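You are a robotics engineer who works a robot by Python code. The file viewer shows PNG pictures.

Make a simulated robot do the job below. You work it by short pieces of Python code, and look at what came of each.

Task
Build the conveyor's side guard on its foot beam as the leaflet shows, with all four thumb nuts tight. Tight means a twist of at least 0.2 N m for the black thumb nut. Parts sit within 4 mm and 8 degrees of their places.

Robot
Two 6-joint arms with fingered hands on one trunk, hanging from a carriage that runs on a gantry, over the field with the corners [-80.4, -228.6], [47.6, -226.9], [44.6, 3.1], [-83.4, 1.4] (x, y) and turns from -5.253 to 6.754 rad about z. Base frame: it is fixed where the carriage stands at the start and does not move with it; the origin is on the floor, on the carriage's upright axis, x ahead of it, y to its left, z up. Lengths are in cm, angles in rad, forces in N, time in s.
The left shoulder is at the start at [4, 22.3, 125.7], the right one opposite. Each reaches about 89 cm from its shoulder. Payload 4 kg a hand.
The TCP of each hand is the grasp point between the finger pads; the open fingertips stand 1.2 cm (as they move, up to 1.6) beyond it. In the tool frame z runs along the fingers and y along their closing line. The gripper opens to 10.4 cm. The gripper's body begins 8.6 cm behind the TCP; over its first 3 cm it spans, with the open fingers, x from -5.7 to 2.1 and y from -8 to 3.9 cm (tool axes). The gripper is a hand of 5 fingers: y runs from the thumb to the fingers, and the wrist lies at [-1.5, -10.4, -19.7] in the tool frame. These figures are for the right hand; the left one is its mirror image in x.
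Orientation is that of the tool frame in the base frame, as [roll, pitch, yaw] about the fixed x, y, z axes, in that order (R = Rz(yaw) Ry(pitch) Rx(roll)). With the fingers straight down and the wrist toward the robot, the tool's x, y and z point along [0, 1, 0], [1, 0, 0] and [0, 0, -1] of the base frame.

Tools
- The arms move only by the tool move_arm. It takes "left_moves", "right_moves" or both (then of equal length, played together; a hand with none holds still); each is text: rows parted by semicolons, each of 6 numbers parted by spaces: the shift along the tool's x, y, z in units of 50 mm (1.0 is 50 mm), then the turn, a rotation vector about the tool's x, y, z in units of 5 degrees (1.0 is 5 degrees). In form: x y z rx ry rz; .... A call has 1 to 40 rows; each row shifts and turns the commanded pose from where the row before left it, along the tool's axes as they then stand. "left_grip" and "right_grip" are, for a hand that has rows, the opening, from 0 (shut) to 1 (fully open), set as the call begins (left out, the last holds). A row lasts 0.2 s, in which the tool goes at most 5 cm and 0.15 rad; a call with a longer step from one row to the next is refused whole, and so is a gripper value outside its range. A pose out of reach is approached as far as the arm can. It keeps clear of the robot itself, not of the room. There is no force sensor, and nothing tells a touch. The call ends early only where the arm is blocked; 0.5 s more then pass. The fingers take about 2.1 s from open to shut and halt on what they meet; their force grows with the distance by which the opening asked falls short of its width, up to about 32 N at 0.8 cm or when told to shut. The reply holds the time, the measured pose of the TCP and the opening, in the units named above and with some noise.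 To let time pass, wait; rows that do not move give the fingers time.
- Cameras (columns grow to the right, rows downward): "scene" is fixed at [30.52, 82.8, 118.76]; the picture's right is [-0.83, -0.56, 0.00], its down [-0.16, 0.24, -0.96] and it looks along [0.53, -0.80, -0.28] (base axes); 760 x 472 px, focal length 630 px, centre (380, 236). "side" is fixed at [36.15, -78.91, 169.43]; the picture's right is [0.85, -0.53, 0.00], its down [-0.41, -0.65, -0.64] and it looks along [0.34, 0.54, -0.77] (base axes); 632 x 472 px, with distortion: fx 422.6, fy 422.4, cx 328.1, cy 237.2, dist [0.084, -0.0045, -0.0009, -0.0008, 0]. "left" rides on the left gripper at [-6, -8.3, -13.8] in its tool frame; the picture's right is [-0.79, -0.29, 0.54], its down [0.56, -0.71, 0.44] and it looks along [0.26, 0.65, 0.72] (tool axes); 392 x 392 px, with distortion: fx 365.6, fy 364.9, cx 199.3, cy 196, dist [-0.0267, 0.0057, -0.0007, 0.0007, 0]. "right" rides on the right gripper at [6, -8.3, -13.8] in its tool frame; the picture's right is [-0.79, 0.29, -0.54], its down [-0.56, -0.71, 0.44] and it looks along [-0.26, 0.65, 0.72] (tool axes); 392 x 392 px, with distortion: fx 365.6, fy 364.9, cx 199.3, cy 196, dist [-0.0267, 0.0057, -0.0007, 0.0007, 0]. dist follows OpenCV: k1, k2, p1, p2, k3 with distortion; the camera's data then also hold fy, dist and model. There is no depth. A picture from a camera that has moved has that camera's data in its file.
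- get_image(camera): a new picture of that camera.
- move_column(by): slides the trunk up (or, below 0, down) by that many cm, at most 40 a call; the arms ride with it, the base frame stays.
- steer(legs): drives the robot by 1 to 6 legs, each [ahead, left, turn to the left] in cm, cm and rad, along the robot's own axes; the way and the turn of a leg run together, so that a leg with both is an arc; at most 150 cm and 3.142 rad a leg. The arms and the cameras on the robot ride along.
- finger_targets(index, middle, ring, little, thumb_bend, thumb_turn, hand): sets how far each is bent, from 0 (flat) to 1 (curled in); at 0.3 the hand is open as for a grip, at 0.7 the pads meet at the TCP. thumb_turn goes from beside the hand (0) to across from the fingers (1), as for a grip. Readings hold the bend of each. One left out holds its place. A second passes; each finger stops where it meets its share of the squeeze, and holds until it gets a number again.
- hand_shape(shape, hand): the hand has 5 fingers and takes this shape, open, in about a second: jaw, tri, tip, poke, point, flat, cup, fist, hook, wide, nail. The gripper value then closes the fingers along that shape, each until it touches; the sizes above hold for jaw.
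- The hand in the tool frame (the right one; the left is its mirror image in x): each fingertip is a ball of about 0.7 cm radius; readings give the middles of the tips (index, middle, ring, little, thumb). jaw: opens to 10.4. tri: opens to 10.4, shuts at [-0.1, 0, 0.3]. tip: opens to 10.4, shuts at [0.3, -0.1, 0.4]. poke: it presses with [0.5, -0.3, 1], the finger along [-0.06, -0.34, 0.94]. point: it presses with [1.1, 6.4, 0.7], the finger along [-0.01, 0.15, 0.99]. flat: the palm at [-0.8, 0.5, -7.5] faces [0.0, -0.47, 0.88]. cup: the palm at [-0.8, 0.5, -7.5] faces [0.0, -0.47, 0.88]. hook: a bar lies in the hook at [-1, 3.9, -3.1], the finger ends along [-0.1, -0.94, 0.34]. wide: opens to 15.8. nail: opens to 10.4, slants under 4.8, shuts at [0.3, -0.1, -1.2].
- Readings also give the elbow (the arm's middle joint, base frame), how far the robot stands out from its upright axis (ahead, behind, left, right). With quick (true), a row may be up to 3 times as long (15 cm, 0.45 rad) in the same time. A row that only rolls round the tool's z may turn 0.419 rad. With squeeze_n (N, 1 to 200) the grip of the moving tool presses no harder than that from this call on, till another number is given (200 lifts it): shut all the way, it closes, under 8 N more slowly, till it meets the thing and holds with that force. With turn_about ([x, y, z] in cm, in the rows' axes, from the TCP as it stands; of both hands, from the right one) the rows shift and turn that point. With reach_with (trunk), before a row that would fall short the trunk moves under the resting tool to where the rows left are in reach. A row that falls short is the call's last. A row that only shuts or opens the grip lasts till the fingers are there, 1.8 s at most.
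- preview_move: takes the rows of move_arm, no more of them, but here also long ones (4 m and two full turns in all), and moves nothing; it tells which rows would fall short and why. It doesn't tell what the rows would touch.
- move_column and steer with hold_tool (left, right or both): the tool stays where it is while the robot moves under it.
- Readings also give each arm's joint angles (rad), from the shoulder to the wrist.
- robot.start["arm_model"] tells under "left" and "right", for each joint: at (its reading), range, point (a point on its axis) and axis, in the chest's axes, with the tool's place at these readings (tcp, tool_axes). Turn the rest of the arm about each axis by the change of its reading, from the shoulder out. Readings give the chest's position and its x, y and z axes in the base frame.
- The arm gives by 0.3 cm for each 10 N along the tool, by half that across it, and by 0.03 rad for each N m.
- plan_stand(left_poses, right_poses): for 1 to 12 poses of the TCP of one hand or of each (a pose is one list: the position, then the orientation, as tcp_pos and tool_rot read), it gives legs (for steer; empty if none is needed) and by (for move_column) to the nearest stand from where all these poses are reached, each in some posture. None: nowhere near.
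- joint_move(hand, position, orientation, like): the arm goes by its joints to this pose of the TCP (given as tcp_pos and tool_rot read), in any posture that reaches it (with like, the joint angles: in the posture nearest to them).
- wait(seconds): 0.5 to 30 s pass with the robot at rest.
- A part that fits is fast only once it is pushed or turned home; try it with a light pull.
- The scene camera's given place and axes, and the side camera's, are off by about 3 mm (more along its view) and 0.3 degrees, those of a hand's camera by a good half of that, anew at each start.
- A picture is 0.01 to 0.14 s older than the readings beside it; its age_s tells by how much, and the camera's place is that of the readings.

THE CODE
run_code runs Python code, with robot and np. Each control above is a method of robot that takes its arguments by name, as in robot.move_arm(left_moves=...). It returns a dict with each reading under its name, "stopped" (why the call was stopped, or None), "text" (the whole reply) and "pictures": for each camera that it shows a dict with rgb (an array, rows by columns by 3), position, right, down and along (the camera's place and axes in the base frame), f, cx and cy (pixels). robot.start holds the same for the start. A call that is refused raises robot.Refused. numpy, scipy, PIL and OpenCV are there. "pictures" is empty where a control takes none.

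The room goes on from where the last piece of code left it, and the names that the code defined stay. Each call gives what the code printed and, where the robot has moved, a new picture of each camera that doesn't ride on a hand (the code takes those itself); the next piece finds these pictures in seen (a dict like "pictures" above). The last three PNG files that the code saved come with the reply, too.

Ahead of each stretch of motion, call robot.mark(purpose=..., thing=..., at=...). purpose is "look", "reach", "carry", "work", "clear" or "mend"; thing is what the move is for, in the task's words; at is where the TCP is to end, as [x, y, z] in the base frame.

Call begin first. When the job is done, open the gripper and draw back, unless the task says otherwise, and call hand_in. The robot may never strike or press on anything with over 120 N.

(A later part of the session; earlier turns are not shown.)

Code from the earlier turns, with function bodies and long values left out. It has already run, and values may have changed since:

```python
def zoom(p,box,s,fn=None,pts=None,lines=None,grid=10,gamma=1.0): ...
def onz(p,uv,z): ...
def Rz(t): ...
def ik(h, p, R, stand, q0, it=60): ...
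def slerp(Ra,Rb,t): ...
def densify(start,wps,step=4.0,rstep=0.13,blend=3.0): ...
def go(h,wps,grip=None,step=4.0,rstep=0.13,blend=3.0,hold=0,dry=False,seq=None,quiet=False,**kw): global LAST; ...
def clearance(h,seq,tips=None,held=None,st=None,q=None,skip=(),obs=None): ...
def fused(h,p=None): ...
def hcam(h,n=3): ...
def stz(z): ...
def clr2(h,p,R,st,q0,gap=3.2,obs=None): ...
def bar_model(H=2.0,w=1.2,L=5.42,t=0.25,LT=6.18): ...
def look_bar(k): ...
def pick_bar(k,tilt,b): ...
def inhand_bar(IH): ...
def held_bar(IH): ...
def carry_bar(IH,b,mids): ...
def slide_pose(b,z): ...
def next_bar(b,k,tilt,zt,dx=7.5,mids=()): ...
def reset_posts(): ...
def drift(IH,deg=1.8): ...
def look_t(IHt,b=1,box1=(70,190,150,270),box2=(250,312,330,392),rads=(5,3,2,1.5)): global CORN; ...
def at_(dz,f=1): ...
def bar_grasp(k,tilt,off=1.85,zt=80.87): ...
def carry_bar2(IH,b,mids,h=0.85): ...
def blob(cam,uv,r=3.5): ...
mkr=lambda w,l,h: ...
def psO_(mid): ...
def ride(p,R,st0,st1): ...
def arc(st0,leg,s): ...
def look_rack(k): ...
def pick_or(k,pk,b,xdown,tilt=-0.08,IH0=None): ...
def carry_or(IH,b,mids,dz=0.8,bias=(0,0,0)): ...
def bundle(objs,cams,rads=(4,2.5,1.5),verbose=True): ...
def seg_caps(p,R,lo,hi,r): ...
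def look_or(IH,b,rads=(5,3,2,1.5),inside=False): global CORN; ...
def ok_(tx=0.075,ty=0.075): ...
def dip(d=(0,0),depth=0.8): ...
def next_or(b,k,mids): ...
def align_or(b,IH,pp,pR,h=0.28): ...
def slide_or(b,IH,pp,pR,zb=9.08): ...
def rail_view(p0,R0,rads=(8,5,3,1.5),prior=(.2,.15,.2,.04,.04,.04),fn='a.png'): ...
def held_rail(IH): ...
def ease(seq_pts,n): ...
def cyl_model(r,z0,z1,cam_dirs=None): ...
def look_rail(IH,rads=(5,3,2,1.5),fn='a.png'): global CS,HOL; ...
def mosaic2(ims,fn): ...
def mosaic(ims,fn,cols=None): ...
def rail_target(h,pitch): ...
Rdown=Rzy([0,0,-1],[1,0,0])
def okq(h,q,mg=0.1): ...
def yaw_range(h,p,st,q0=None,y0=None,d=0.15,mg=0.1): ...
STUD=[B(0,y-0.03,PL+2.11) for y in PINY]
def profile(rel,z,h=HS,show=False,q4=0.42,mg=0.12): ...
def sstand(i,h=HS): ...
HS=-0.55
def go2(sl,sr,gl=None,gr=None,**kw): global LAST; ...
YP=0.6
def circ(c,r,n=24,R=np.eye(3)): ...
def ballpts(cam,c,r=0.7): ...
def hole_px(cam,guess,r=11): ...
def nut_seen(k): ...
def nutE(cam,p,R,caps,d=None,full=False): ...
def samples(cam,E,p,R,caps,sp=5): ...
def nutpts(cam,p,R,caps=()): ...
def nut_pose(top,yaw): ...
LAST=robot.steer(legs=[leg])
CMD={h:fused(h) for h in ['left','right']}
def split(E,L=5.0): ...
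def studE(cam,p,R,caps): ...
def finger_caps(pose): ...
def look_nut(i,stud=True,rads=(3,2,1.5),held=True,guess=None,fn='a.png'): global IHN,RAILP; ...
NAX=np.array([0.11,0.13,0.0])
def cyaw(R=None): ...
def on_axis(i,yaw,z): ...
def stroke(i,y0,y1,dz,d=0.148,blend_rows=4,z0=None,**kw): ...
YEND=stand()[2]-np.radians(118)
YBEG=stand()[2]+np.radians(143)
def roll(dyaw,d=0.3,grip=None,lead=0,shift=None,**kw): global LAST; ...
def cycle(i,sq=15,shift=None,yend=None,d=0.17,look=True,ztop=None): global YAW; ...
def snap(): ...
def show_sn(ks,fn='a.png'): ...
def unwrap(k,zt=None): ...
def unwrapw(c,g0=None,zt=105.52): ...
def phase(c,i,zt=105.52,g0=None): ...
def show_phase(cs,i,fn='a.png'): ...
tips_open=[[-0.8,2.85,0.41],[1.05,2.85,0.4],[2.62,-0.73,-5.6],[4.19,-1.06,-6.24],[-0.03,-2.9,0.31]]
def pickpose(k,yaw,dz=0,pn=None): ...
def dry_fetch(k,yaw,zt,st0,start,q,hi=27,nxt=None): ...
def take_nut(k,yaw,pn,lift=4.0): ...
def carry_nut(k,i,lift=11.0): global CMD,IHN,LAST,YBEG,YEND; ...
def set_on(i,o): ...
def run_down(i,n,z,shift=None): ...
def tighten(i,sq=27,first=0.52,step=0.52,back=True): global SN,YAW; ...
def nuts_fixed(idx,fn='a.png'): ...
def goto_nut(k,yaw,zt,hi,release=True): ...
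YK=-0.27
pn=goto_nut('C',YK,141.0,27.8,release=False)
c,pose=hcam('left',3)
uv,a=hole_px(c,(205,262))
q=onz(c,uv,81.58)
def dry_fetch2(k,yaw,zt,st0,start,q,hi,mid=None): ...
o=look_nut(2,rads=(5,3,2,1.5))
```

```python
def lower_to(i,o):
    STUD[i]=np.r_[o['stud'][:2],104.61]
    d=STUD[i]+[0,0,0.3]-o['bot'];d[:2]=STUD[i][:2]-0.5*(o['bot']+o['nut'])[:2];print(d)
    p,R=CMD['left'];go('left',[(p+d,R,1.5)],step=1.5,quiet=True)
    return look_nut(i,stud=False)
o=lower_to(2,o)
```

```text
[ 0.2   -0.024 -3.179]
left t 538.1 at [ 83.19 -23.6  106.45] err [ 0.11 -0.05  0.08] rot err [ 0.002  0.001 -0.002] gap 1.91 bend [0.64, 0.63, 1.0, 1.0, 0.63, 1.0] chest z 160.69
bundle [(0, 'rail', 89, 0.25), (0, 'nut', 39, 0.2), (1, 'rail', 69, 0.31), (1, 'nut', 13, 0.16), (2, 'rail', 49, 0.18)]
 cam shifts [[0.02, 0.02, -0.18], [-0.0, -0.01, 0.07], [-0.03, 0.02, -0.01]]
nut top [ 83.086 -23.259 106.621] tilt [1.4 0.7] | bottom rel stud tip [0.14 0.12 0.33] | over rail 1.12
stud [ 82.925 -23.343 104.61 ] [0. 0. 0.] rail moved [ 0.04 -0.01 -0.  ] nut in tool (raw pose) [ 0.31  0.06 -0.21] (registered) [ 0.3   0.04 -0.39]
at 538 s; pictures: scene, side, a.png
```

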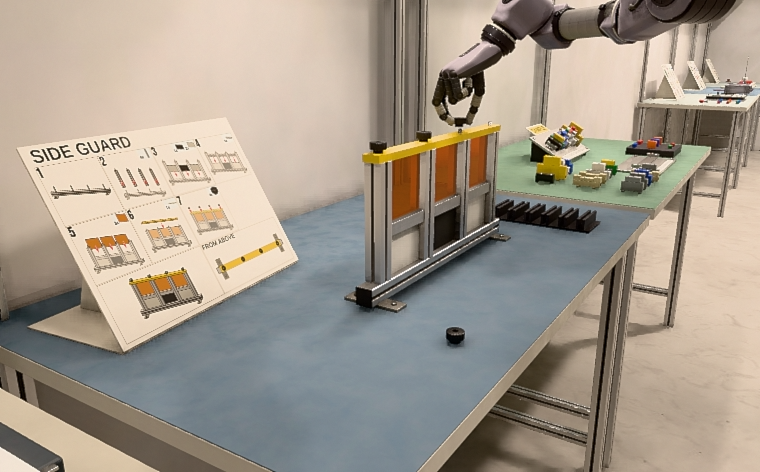

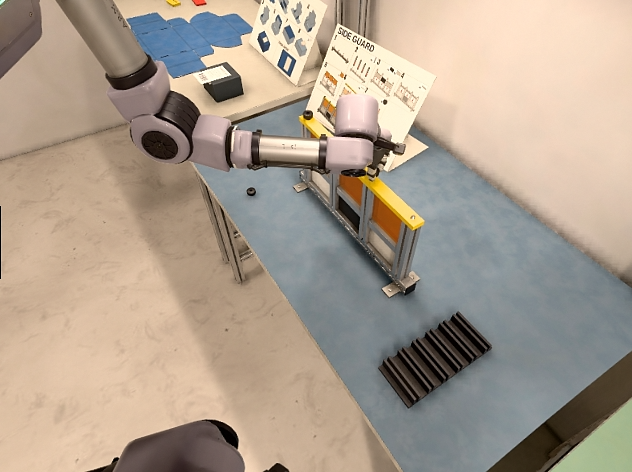

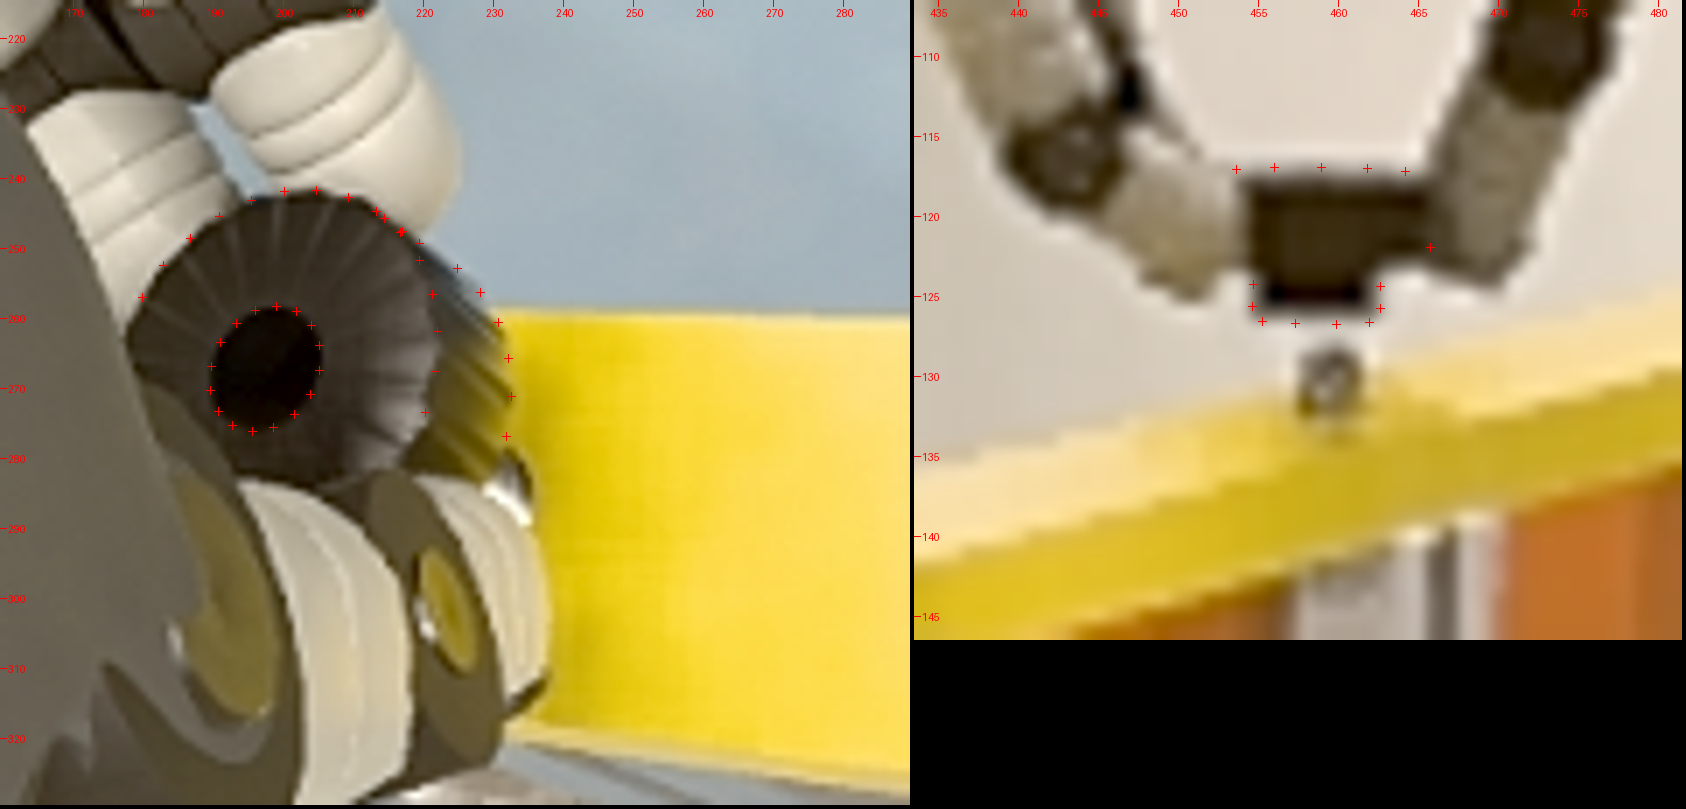

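```python
def set_on(i,o,g=0.85):
    d=STUD[i]+[0,0,-0.42]-o['bot'];d[:2]=g*(STUD[i][:2]-0.5*(o['bot']+o['nut'])[:2]);print(d)
    p,R=CMD['left'];go('left',None,seq=[(p+d*[1,1,0.2],R),(p+d*[1,1,0.55],R),(p+d,R)],quiet=True)
    return look_nut(i,stud=False)
o=set_on(2,o)
NAX0=np.array(NAX).copy()
if (o['bot']-STUD[2])[2]<-0.12:
    robot.mark(purpose='work',thing='thumb nut',at=[82.92,-23.34,105.4])
    NAX=np.array([0.28,0.06,0])
    YAW=cyaw();stroke(2,YAW,YEND,-0.15);YAW=YEND;print(LAST['left_fingertips'])
    NAX=NAX0
    o=look_nut(2,stud=False,fn='b.png')
```

```text
[-0.128 -0.088 -0.751]
left t 539.2 at [ 83.21 -23.72 105.66] err [ 0.25 -0.08  0.04] rot err [-0.001  0.001 -0.001] gap 1.96 bend [0.65, 0.63, 1.0, 1.0, 0.63, 1.0] chest z 160.7
bundle [(0, 'rail', 71, 0.33), (0, 'nut', 35, 0.29), (1, 'rail', 67, 0.3), (1, 'nut', 12, 0.3), (2, 'rail', 50, 0.15)]
 cam shifts [[0.21, 0.22, -0.79], [-0.01, -0.01, 0.05], [-0.05, 0.02, -0.01]]
nut top [ 83.031 -23.616 105.912] tilt [-0.7  2.2] | bottom rel stud tip [ 0.04 -0.29 -0.38] | over rail 0.41
stud [ 82.925 -23.343 104.61 ] [0. 0. 0.] rail moved [ 0.05 -0.01  0.  ] nut in tool (raw pose) [ 0.14 -0.03 -0.18] (registered) [ 0.09 -0.33 -0.98]
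margin 0.16 (1.78, 'up1', 6)
left t 544.2 at [ 82.94 -22.95 105.63] err [0.13 0.14 0.16] rot err [-0.004  0.002  0.002] gap 2.02 bend [0.65, 0.63, 1.0, 1.0, 0.63, 1.0] chest z 160.68
[[-0.69, 1.52, 0.28], [1.06, 1.7, 0.26], [2.78, -0.33, -6.49], [4.29, -0.65, -7.04], [0.01, -1.62, 0.24]]
bundle [(0, 'rail', 98, 0.22), (0, 'nut', 33, 0.36), (1, 'rail', 65, 0.3), (1, 'nut', 8, 0.19), (2, 'rail', 80, 0.18)]
 cam shifts [[-0.04, 0.01, -0.14], [0.01, -0.0, 0.06], [-0.04, 0.02, -0.01]]
nut top [ 83.125 -23.035 106.426] tilt [ 0.4 -2.4] | bottom rel stud tip [0.27 0.32 0.14] | over rail 0.93
stud [ 82.925 -23.343 104.61 ] [0. 0. 0.] rail moved [ 0.05 -0.01  0.  ] nut in tool (raw pose) [ 0.16 -0.21 -0.8 ] (registered) [ 0.18 -0.24 -0.94]
at 544 s; pictures: scene, side, a.png, b.png
```

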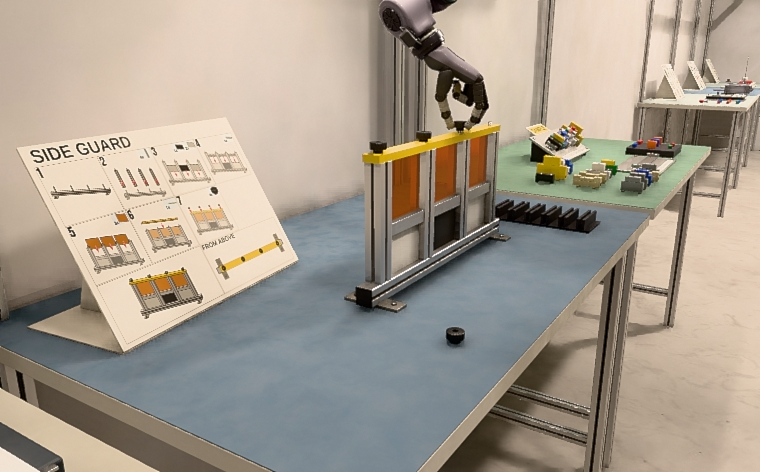

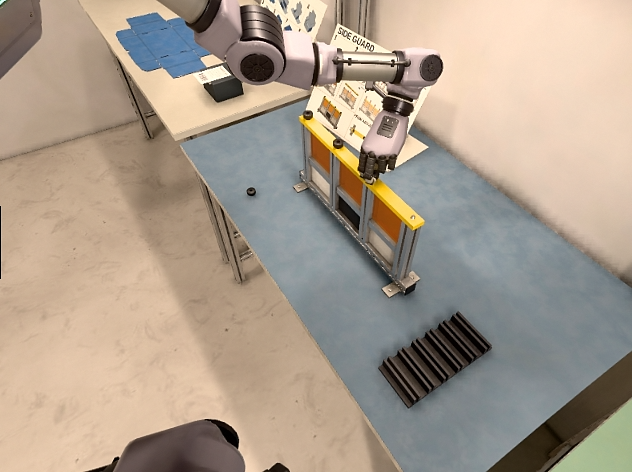

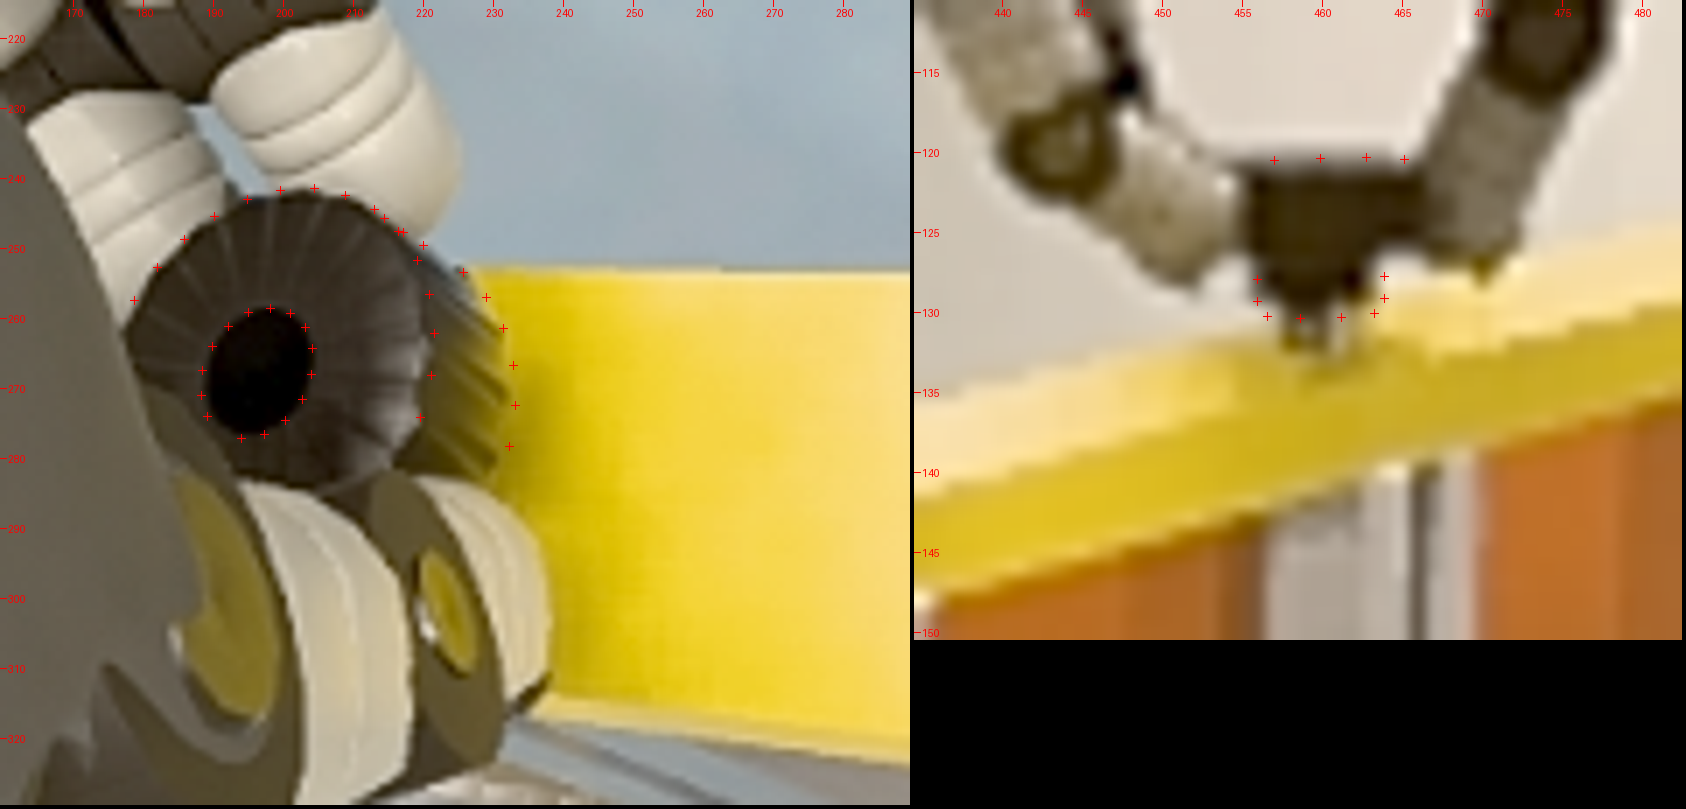

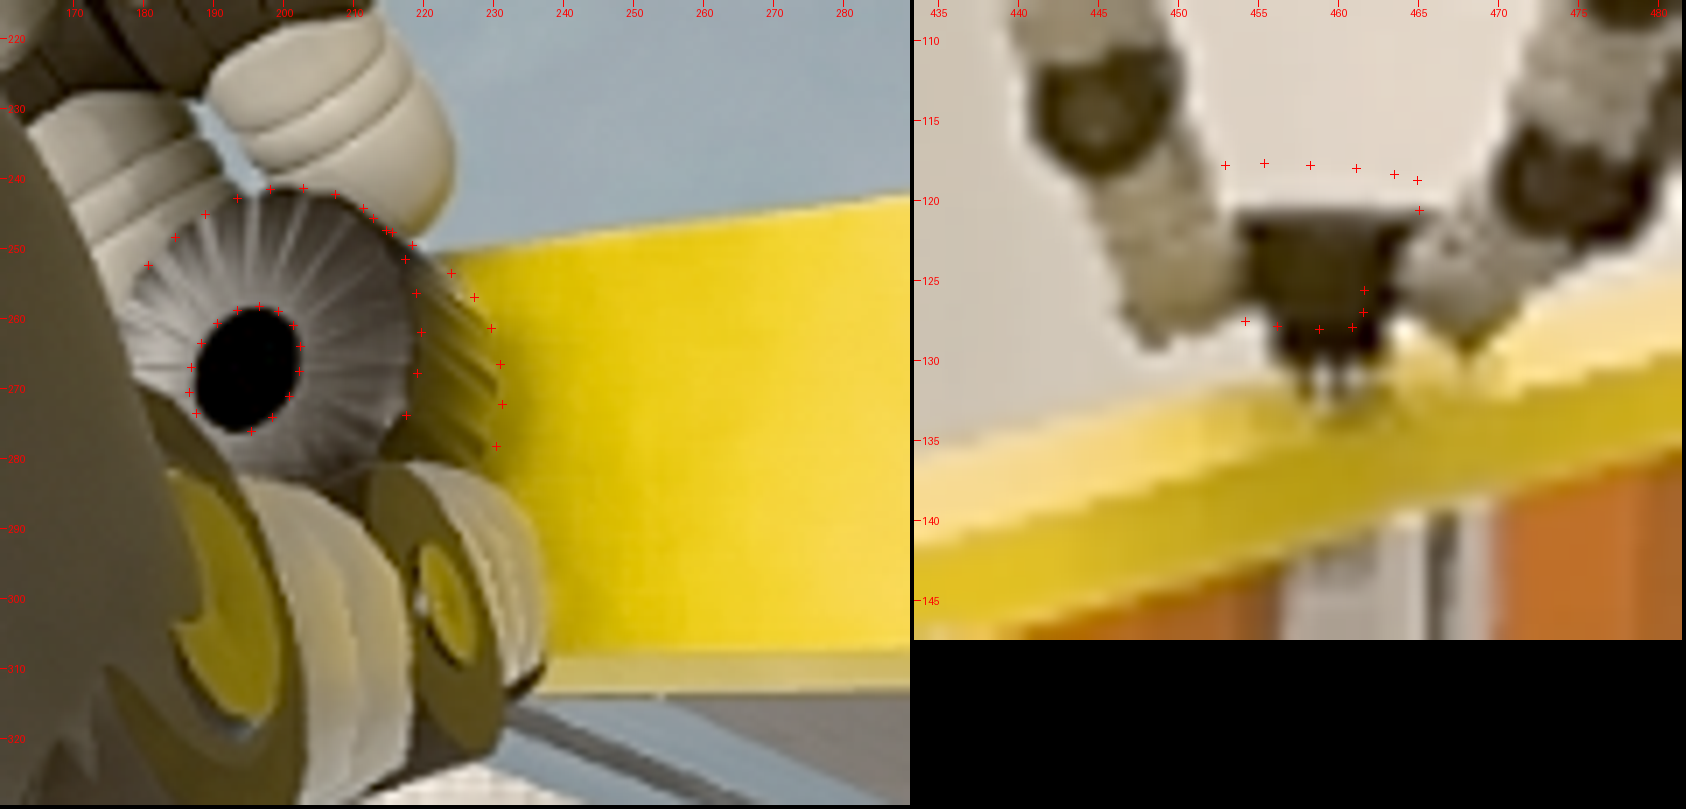

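```python
o=look_nut(2,stud=False,guess=np.r_[STUD[2][:2],105.97])
print(CMD['left'][0],on_axis(2,YAW,105.5)[0],fused('left')[0])
```

```text
bundle [(0, 'rail', 97, 0.23), (0, 'nut', 38, 0.26), (1, 'rail', 64, 0.29), (1, 'nut', 13, 0.05), (2, 'rail', 79, 0.17)]
 cam shifts [[-0.04, 0.01, -0.16], [0.0, -0.0, 0.07], [-0.04, 0.02, -0.01]]
nut top [ 82.956 -23.347 105.958] tilt [-0.1  0.7] | bottom rel stud tip [ 0.01 -0.01 -0.33] | over rail 0.46
stud [ 82.925 -23.343 104.61 ] [0. 0. 0.] rail moved [ 0.05 -0.01  0.  ] nut in tool (raw pose) [ 0.35  0.08 -0.33] (registered) [ 0.38  0.05 -0.49]
[ 82.809 -23.087 105.469] [ 82.95  -23.205 105.5  ] [ 82.862 -22.998 105.624]
at 544 s; pictures: a.png
```

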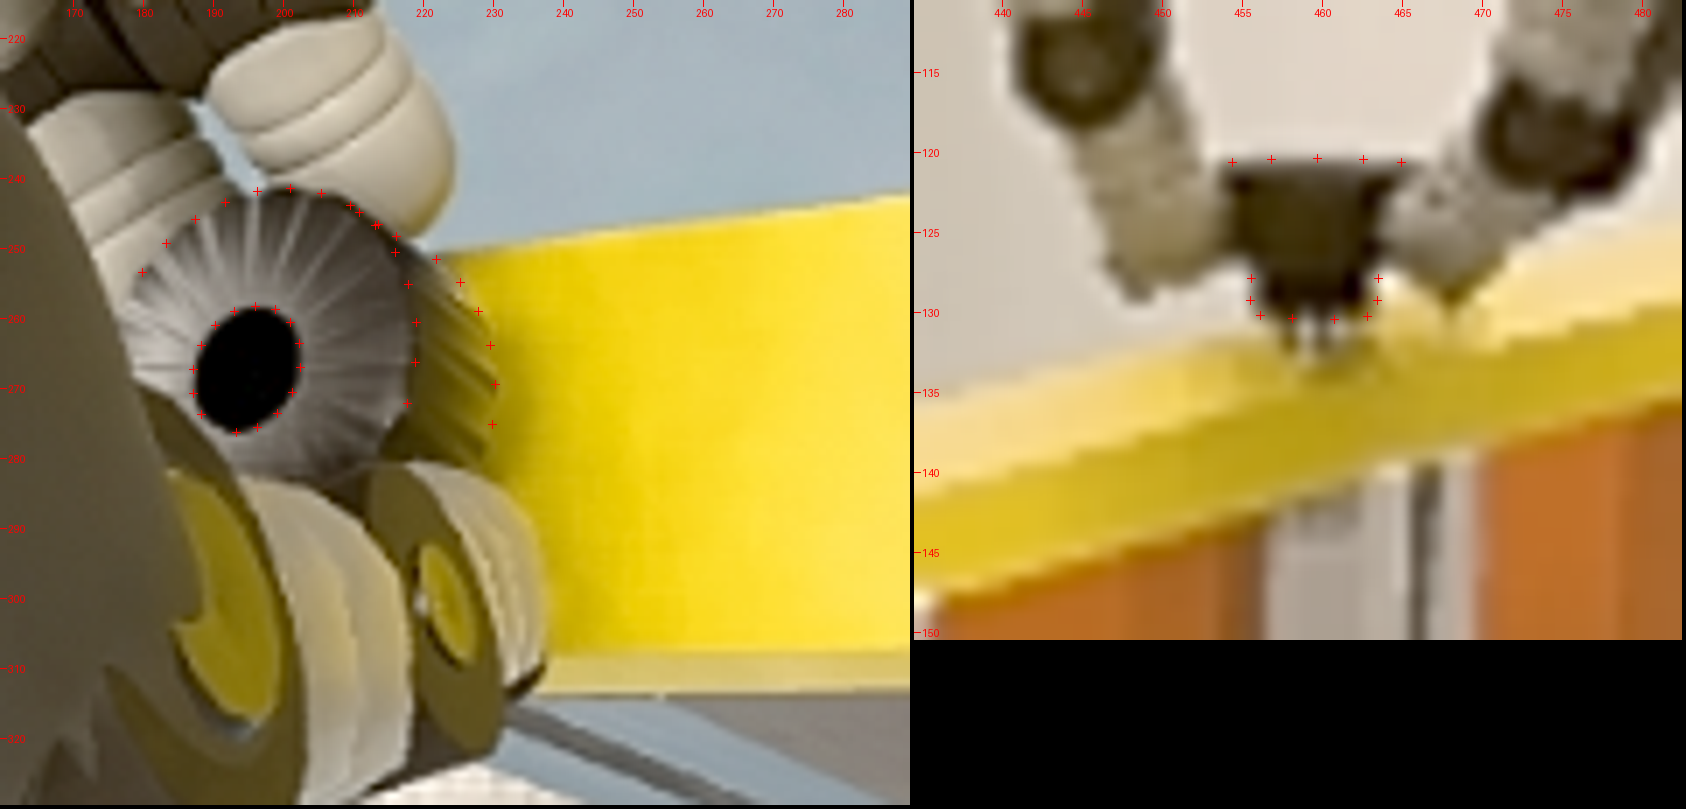

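```python
seq=[on_axis(2,y,105.4) for y in np.linspace(YEND,YBEG,16)]
r=clearance('left',seq,tips=tips_open,skip=['rail','S2','P2']);print('swing',r[0],min(r[2]))
assert r[0]>0.05 and min(r[2])[0]>0.5
o=run_down(2,1,o['nut'][2],shift=(0.10,-0.13,0.03))
```

```text
swing 0.1552106374988933 (1.7, 'up1', 3)
roll 261 None dt 5.1 err [-0.06 -0.09 -0.07] [ 0.004 -0.004  0.001] gap 4.6 [[-0.75, 3.01, 0.46], [0.97, 3.0, 0.32], [0.0, -3.12, 0.29]]
roll -261 None dt 7.9 err [-0.04 -0.05 -0.1 ] [-0.001  0.002 -0.007] gap 1.67 [[-0.67, 1.47, 0.38], [1.04, 1.43, 0.41], [0.09, -1.8, 0.3]]
bundle [(0, 'rail', 96, 0.21), (0, 'nut', 42, 0.23), (1, 'rail', 65, 0.32), (1, 'nut', 14, 0.11), (2, 'rail', 79, 0.16)]
 cam shifts [[-0.04, -0.02, -0.13], [-0.0, -0.0, 0.04], [-0.05, 0.02, -0.02]]
nut top [ 82.925 -23.307 105.883] tilt [-0.4  0.2] | bottom rel stud tip [-0.01  0.02 -0.41] | over rail 0.38
stud [ 82.925 -23.343 104.61 ] [0. 0. 0.] rail moved [ 0.08 -0.02  0.  ] nut in tool (raw pose) [ 0.06 -0.03 -0.48] (registered) [ 0.06 -0.08 -0.61]
   sank 0.074
at 557 s; pictures: scene, side, a.png
```

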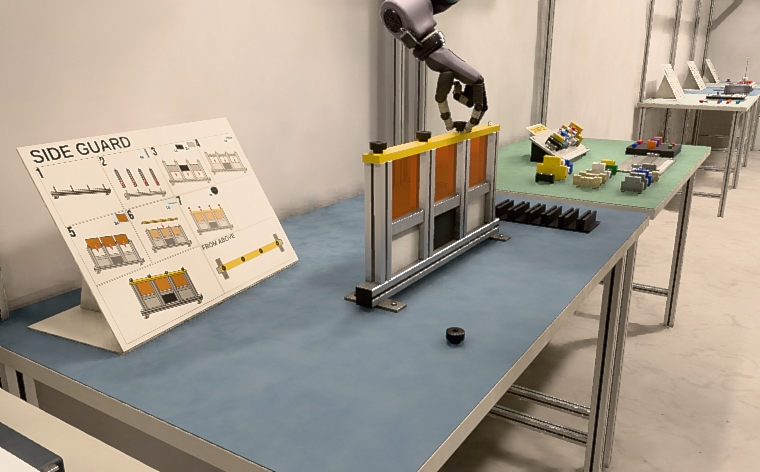

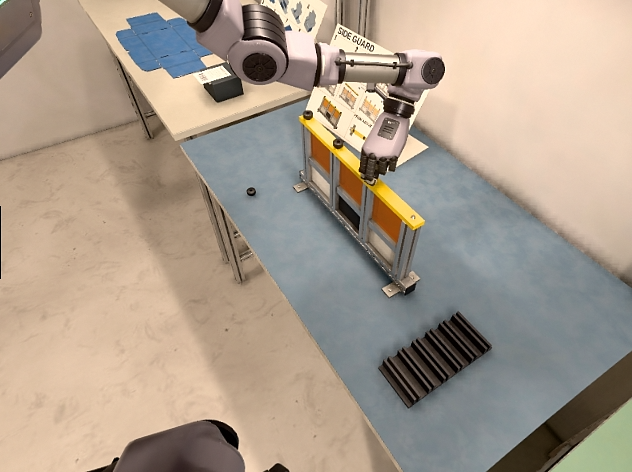

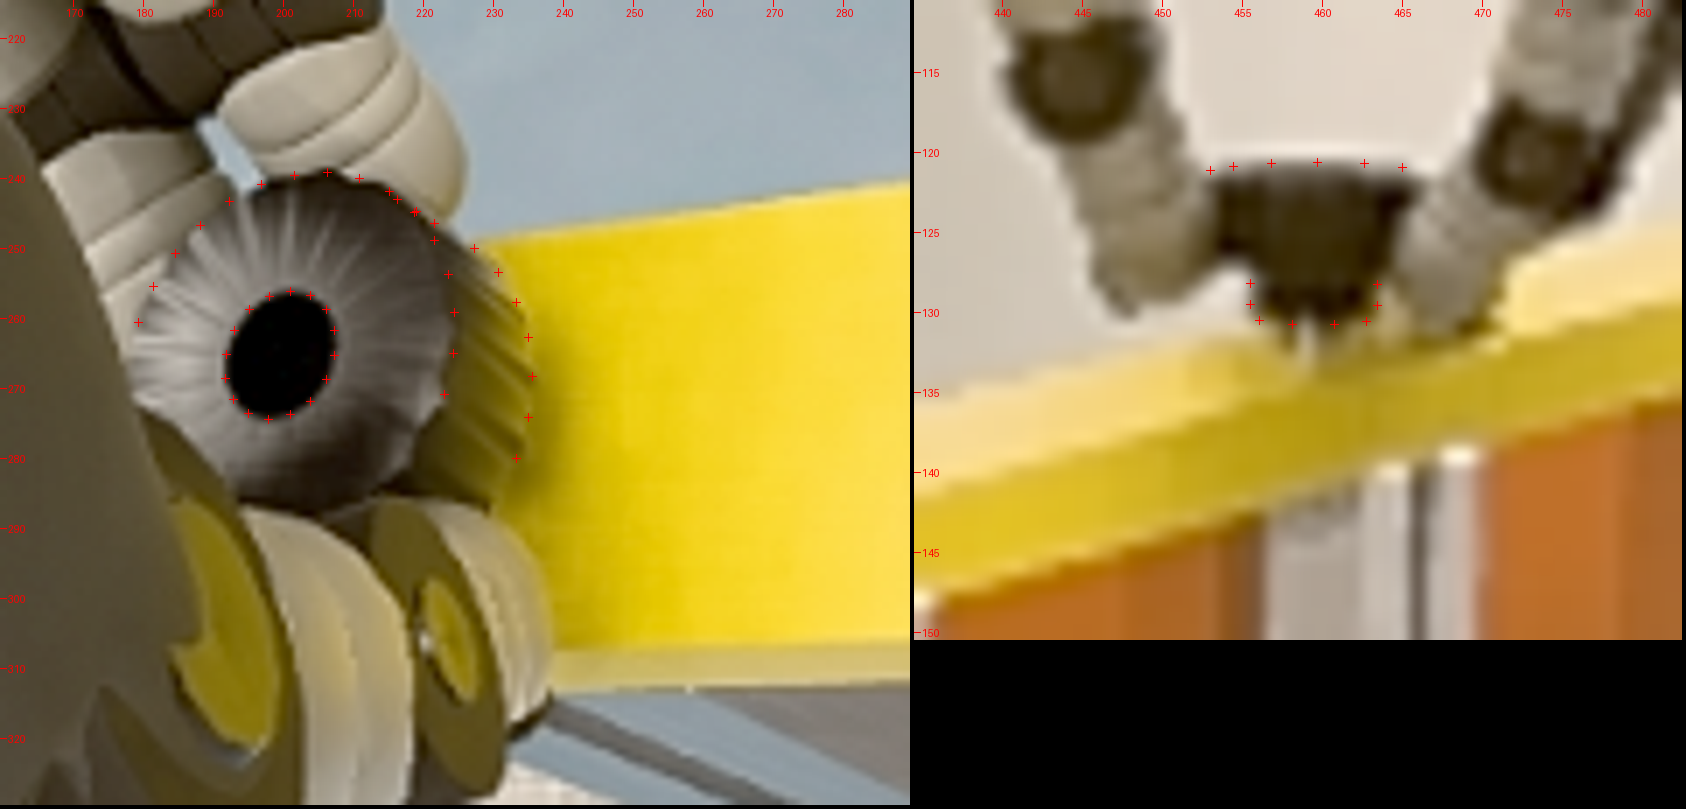

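```python
o=run_down(2,3,o['nut'][2],shift=(0.09,0.08,0.0))
```

```text
roll 261 None dt 5.0 err [-0.02 -0.05 -0.08] [ 0.004 -0.002  0.003] gap 4.66 [[-0.75, 2.95, 0.42], [1.04, 3.03, 0.34], [0.03, -3.12, 0.31]]
roll -261 None dt 8.4 err [-0.08  0.01 -0.1 ] [-0.001  0.003 -0.001] gap 2.05 [[-0.68, 1.64, 0.26], [1.0, 1.59, 0.26], [-0.01, -1.6, 0.19]]
bundle [(0, 'rail', 98, 0.23), (0, 'nut', 42, 0.26), (1, 'rail', 63, 0.31), (1, 'nut', 12, 0.12), (2, 'rail', 81, 0.15)]
 cam shifts [[-0.03, 0.0, -0.16], [0.01, 0.01, 0.05], [-0.03, 0.01, -0.02]]
nut top [ 82.86  -23.278 105.765] tilt [-0.1  0.4] | bottom rel stud tip [-0.08  0.06 -0.52] | over rail 0.27
stud [ 82.925 -23.343 104.61 ] [0. 0. 0.] rail moved [ 0.05 -0.02  0.  ] nut in tool (raw pose) [ 0.1   0.12 -0.36] (registered) [ 0.12  0.1  -0.52]
   sank 0.118
roll 261 None dt 5.0 err [ 0.09  0.1  -0.06] [ 0.001 -0.    -0.005] gap 4.62 [[-0.85, 2.95, 0.45], [0.99, 3.02, 0.42], [-0.03, -3.17, 0.25]]
roll -261 None dt 7.9 err [-0.09 -0.02  0.06] [-0.001 -0.001 -0.002] gap 1.81 [[-0.76, 1.49, 0.44], [0.98, 1.57, 0.34], [-0.02, -1.7, 0.12]]
bundle [(0, 'rail', 96, 0.18), (0, 'nut', 41, 0.26), (1, 'rail', 64, 0.31), (1, 'nut', 12, 0.07), (2, 'rail', 79, 0.17)]
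 cam shifts [[-0.06, -0.01, -0.19], [-0.0, -0.0, 0.05], [-0.04, 0.02, -0.01]]
nut top [ 82.95  -23.313 105.712] tilt [-0.5  1.2] | bottom rel stud tip [-0.01  0.01 -0.58] | over rail 0.21
stud [ 82.925 -23.343 104.61 ] [0. 0. 0.] rail moved [ 0.08 -0.01  0.  ] nut in tool (raw pose) [ 0.16  0.03 -0.15] (registered) [ 0.18 -0.03 -0.35]
   sank 0.054
roll 261 None dt 5.5 err [ 0.05 -0.05 -0.13] [ 0.002 -0.003 -0.009] gap 4.45 [[-0.81, 2.99, 0.36], [1.01, 3.06, 0.43], [0.06, -3.1, 0.28]]
roll -261 None dt 7.3 err [ 0.07 -0.06 -0.08] [-0.001  0.001 -0.004] gap 1.82 [[-0.77, 1.6, 0.29], [1.06, 1.59, 0.33], [0.02, -1.55, 0.31]]
bundle [(0, 'rail', 96, 0.25), (0, 'nut', 43, 0.26), (1, 'rail', 60, 0.32), (1, 'nut', 12, 0.05), (2, 'rail', 81, 0.15)]
 cam shifts [[-0.1, 0.01, -0.19], [-0.0, -0.01, 0.05], [-0.04, 0.02, -0.01]]
nut top [ 82.929 -23.348 105.579] tilt [-0.   0.2] | bottom rel stud tip [-0.   -0.01 -0.71] | over rail 0.08
stud [ 82.925 -23.343 104.61 ] [0. 0. 0.] rail moved [ 0.1  -0.01  0.  ] nut in tool (raw pose) [ 0.07  0.19 -0.16] (registered) [ 0.13  0.11 -0.35]
   sank 0.132
at 596 s; pictures: scene, side, a.png
```

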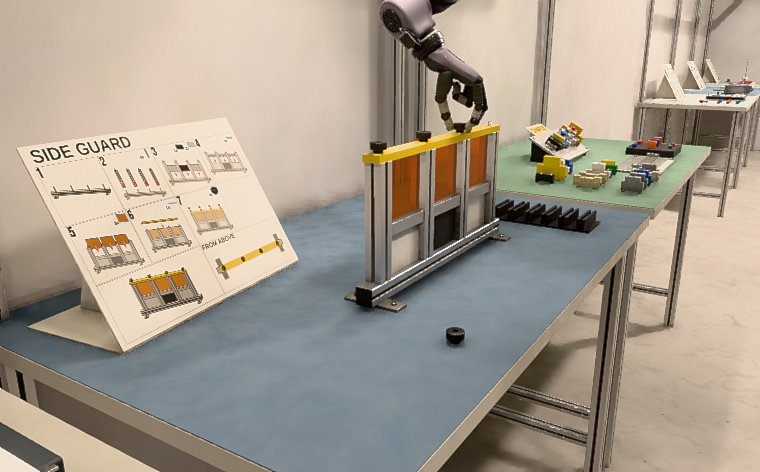

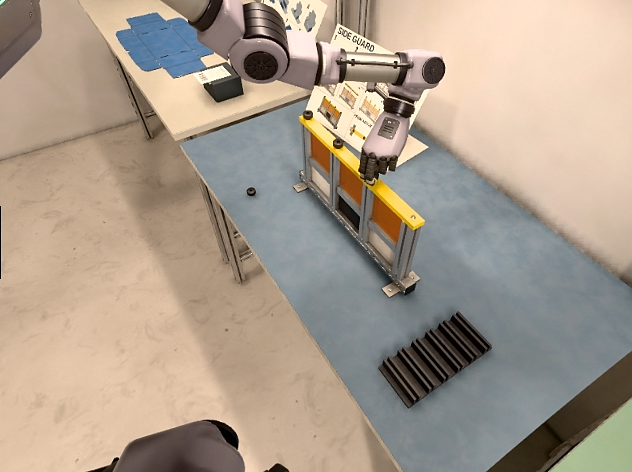

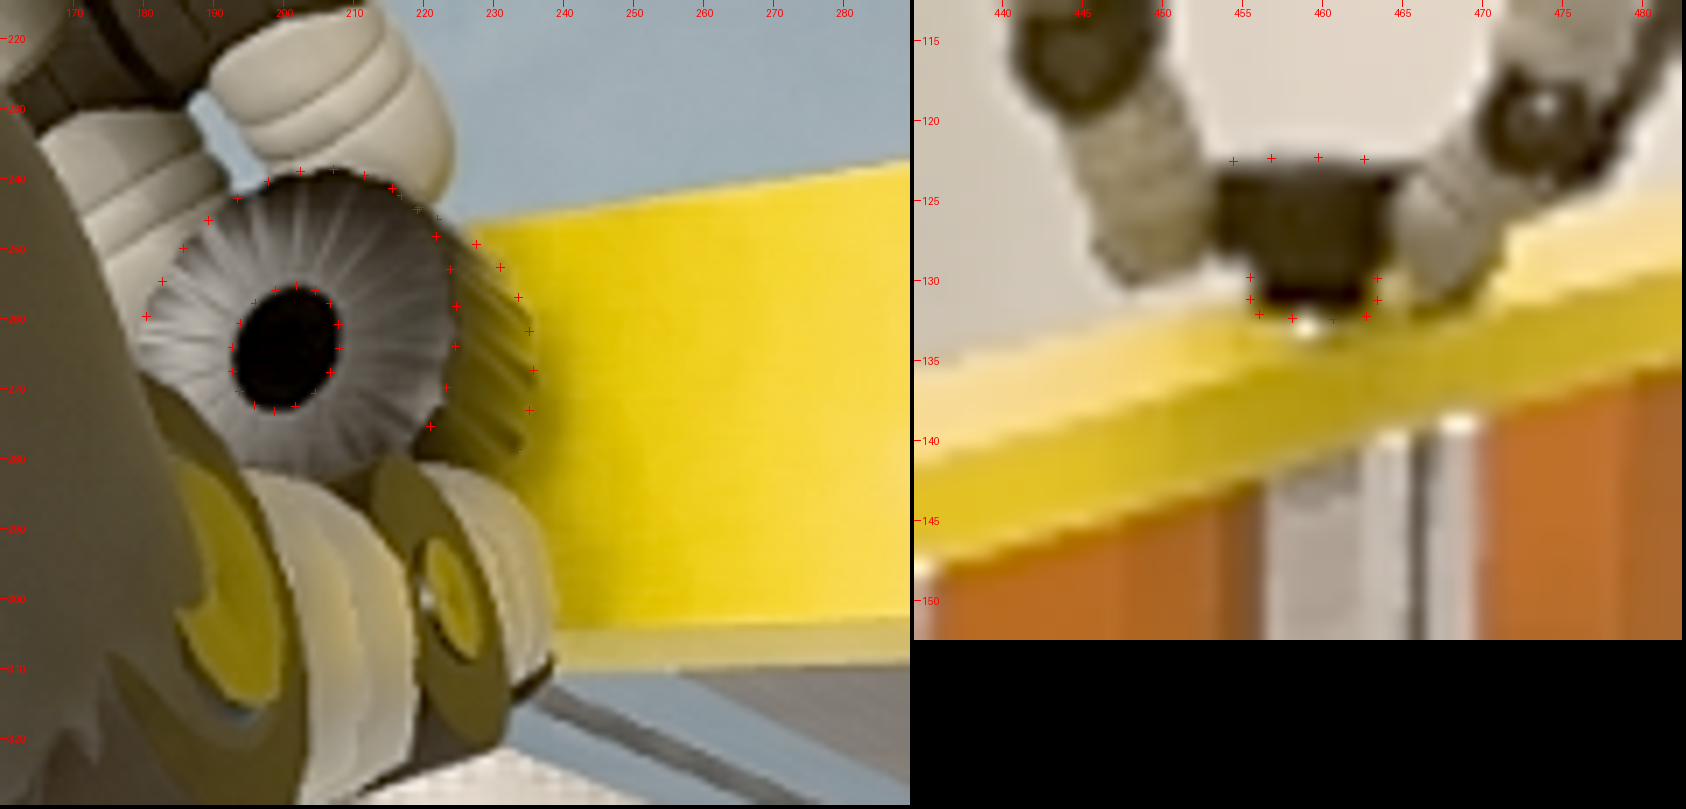

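```python
o=cycle(2,sq=15,shift=(0,0,-0.06),ztop=105.52);print(LAST['left_bend'])
SN=[]
YT=-0.5
roll(YT-YAW,d=0.33,grip=0.44,lead=2);YAW=YT;snap()
roll(-0.52,d=0.15,grip=0.0,lead=3,squeeze_n=28);YAW-=0.52;snap()
show_phase([s[0] for s in SN],2,'b.png')
```

```text
roll 261 None dt 4.9 err [ 0.05  0.04 -0.13] [ 0.004 -0.002 -0.005] gap 4.58 [[-0.75, 3.03, 0.38], [0.93, 3.0, 0.41], [0.03, -3.16, 0.25]]
roll -261 None dt 8.1 err [-0.04  0.01 -0.08] [ 0.001  0.003 -0.01 ] gap 1.88 [[-0.65, 1.57, 0.41], [0.93, 1.63, 0.32], [0.01, -1.65, 0.31]]
bundle [(0, 'rail', 100, 0.21), (0, 'nut', 42, 0.22), (1, 'rail', 63, 0.3), (1, 'nut', 12, 0.12), (2, 'rail', 79, 0.17)]
 cam shifts [[-0.12, -0.0, -0.17], [0.01, 0.0, 0.06], [-0.04, 0.02, -0.01]]
nut top [ 82.906 -23.3   105.544] tilt [-0.2  0.4] | bottom rel stud tip [-0.03  0.04 -0.75] | over rail 0.05
stud [ 82.925 -23.343 104.61 ] [0. 0. 0.] rail moved [ 0.07 -0.03  0.  ] nut in tool (raw pose) [ 0.13  0.13 -0.19] (registered) [ 0.19  0.02 -0.36]
[0.64, 0.64, 1.0, 1.0, 0.63, 1.0]
roll 124 None dt 3.6 err [ 0.04  0.03 -0.02] [-0.006 -0.001 -0.011] gap 4.57 [[-0.79, 2.96, 0.35], [0.97, 3.08, 0.42], [-0.06, -3.17, 0.38]]
yaw cmd -0.500 meas-cmd -0.0096 sd 0.0000 j7 0.138 [0.52, 0.53, 0.95, 0.96, 0.52, 1.0]
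roll -30 None dt 3.1 err [-0.    0.05 -0.04] [-0.004 -0.001 -0.007] gap 1.57 [[-0.67, 1.73, 0.45], [0.97, 1.39, 0.34], [-0.15, -1.57, 0.31]]
yaw cmd -1.020 meas-cmd -0.0057 sd 0.0000 j7 -0.489 [0.62, 0.65, 1.0, 1.0, 0.63, 1.0]
at 616 s; pictures: scene, side, a.png, b.png
```

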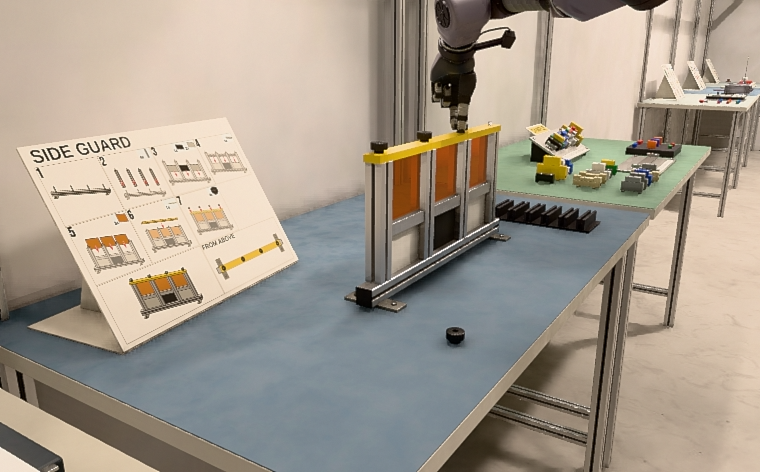

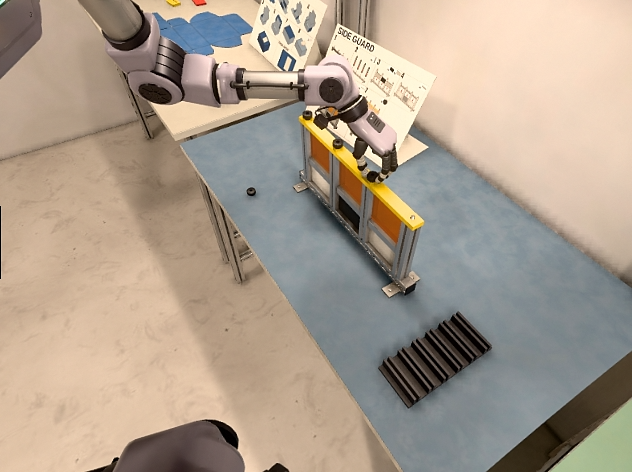

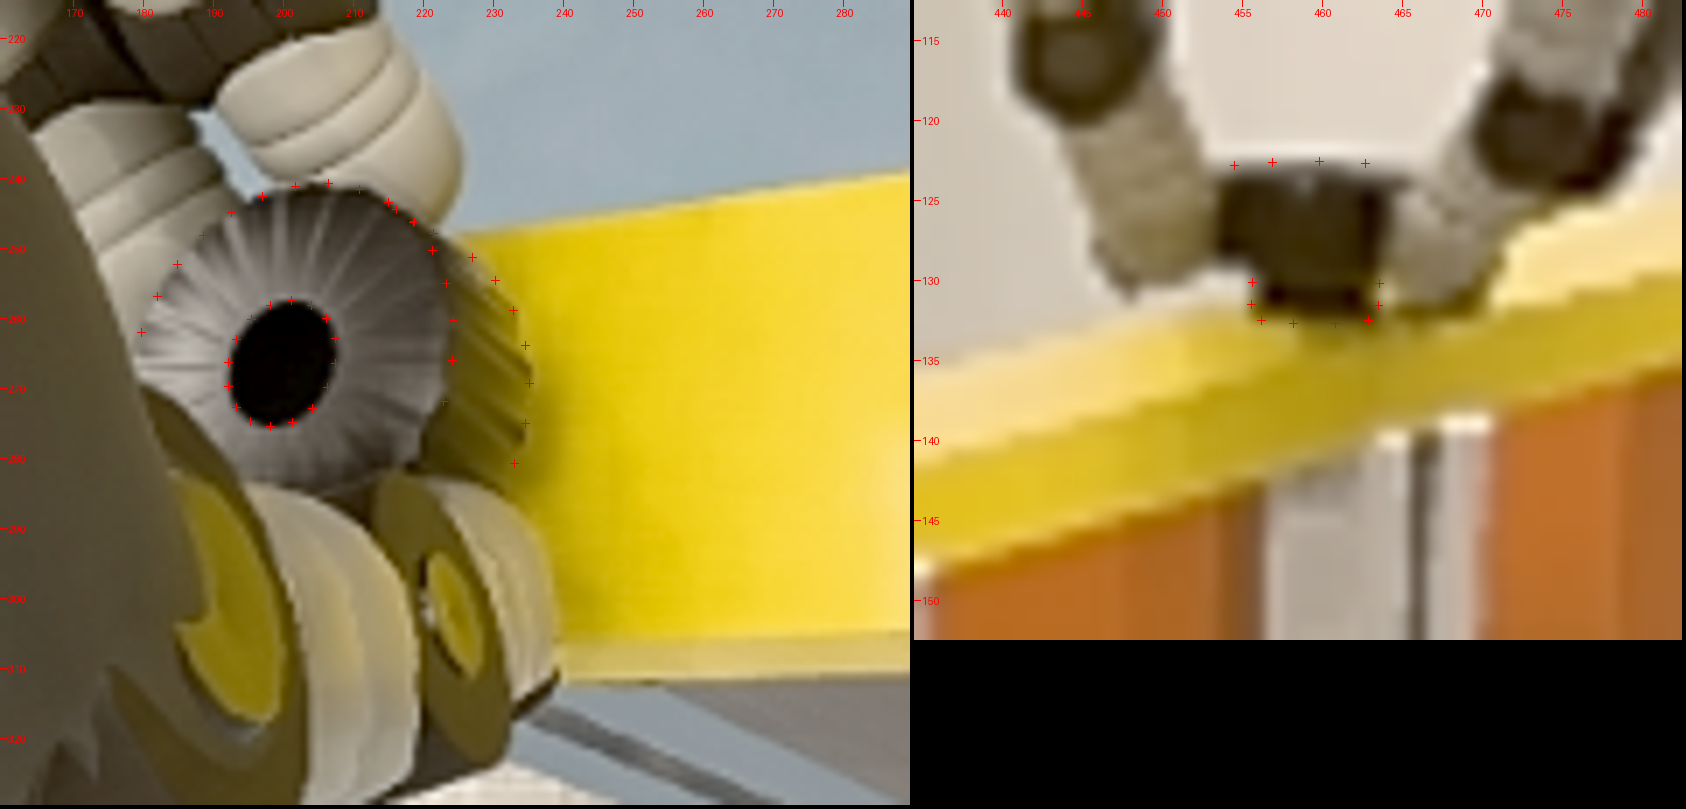

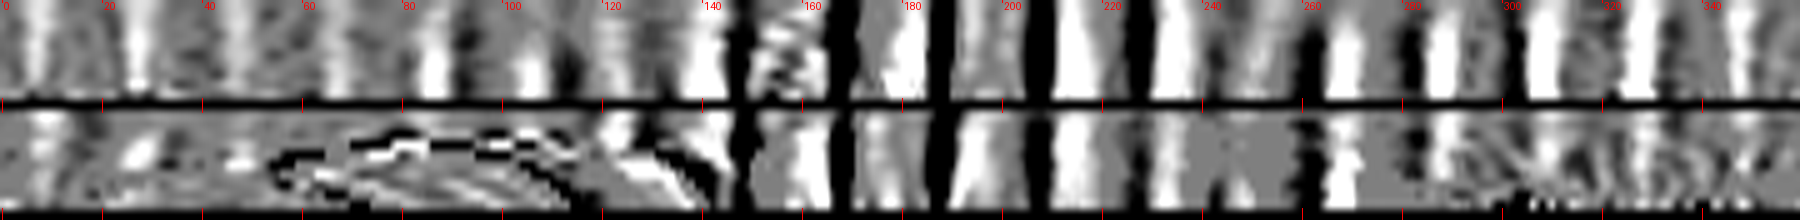

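```python
roll(-0.52,d=0.15);YAW-=0.52;snap()
show_phase([s[0] for s in SN],2,'b.png')
zoom(SN[-1][0],(160,215,290,330),7,'a.png',gamma=.7)
```

```text
roll -30 None dt 1.4 err [ 0.   -0.01 -0.02] [-0.006 -0.004 -0.   ] gap 1.55 [[-0.73, 1.8, 0.37], [0.97, 1.39, 0.34], [-0.23, -1.6, 0.19]]
yaw cmd -1.540 meas-cmd -0.0001 sd 0.0000 j7 -1.084 [0.61, 0.66, 1.0, 1.0, 0.63, 1.0]
at 617 s; pictures: scene, side, b.png, a.png
```

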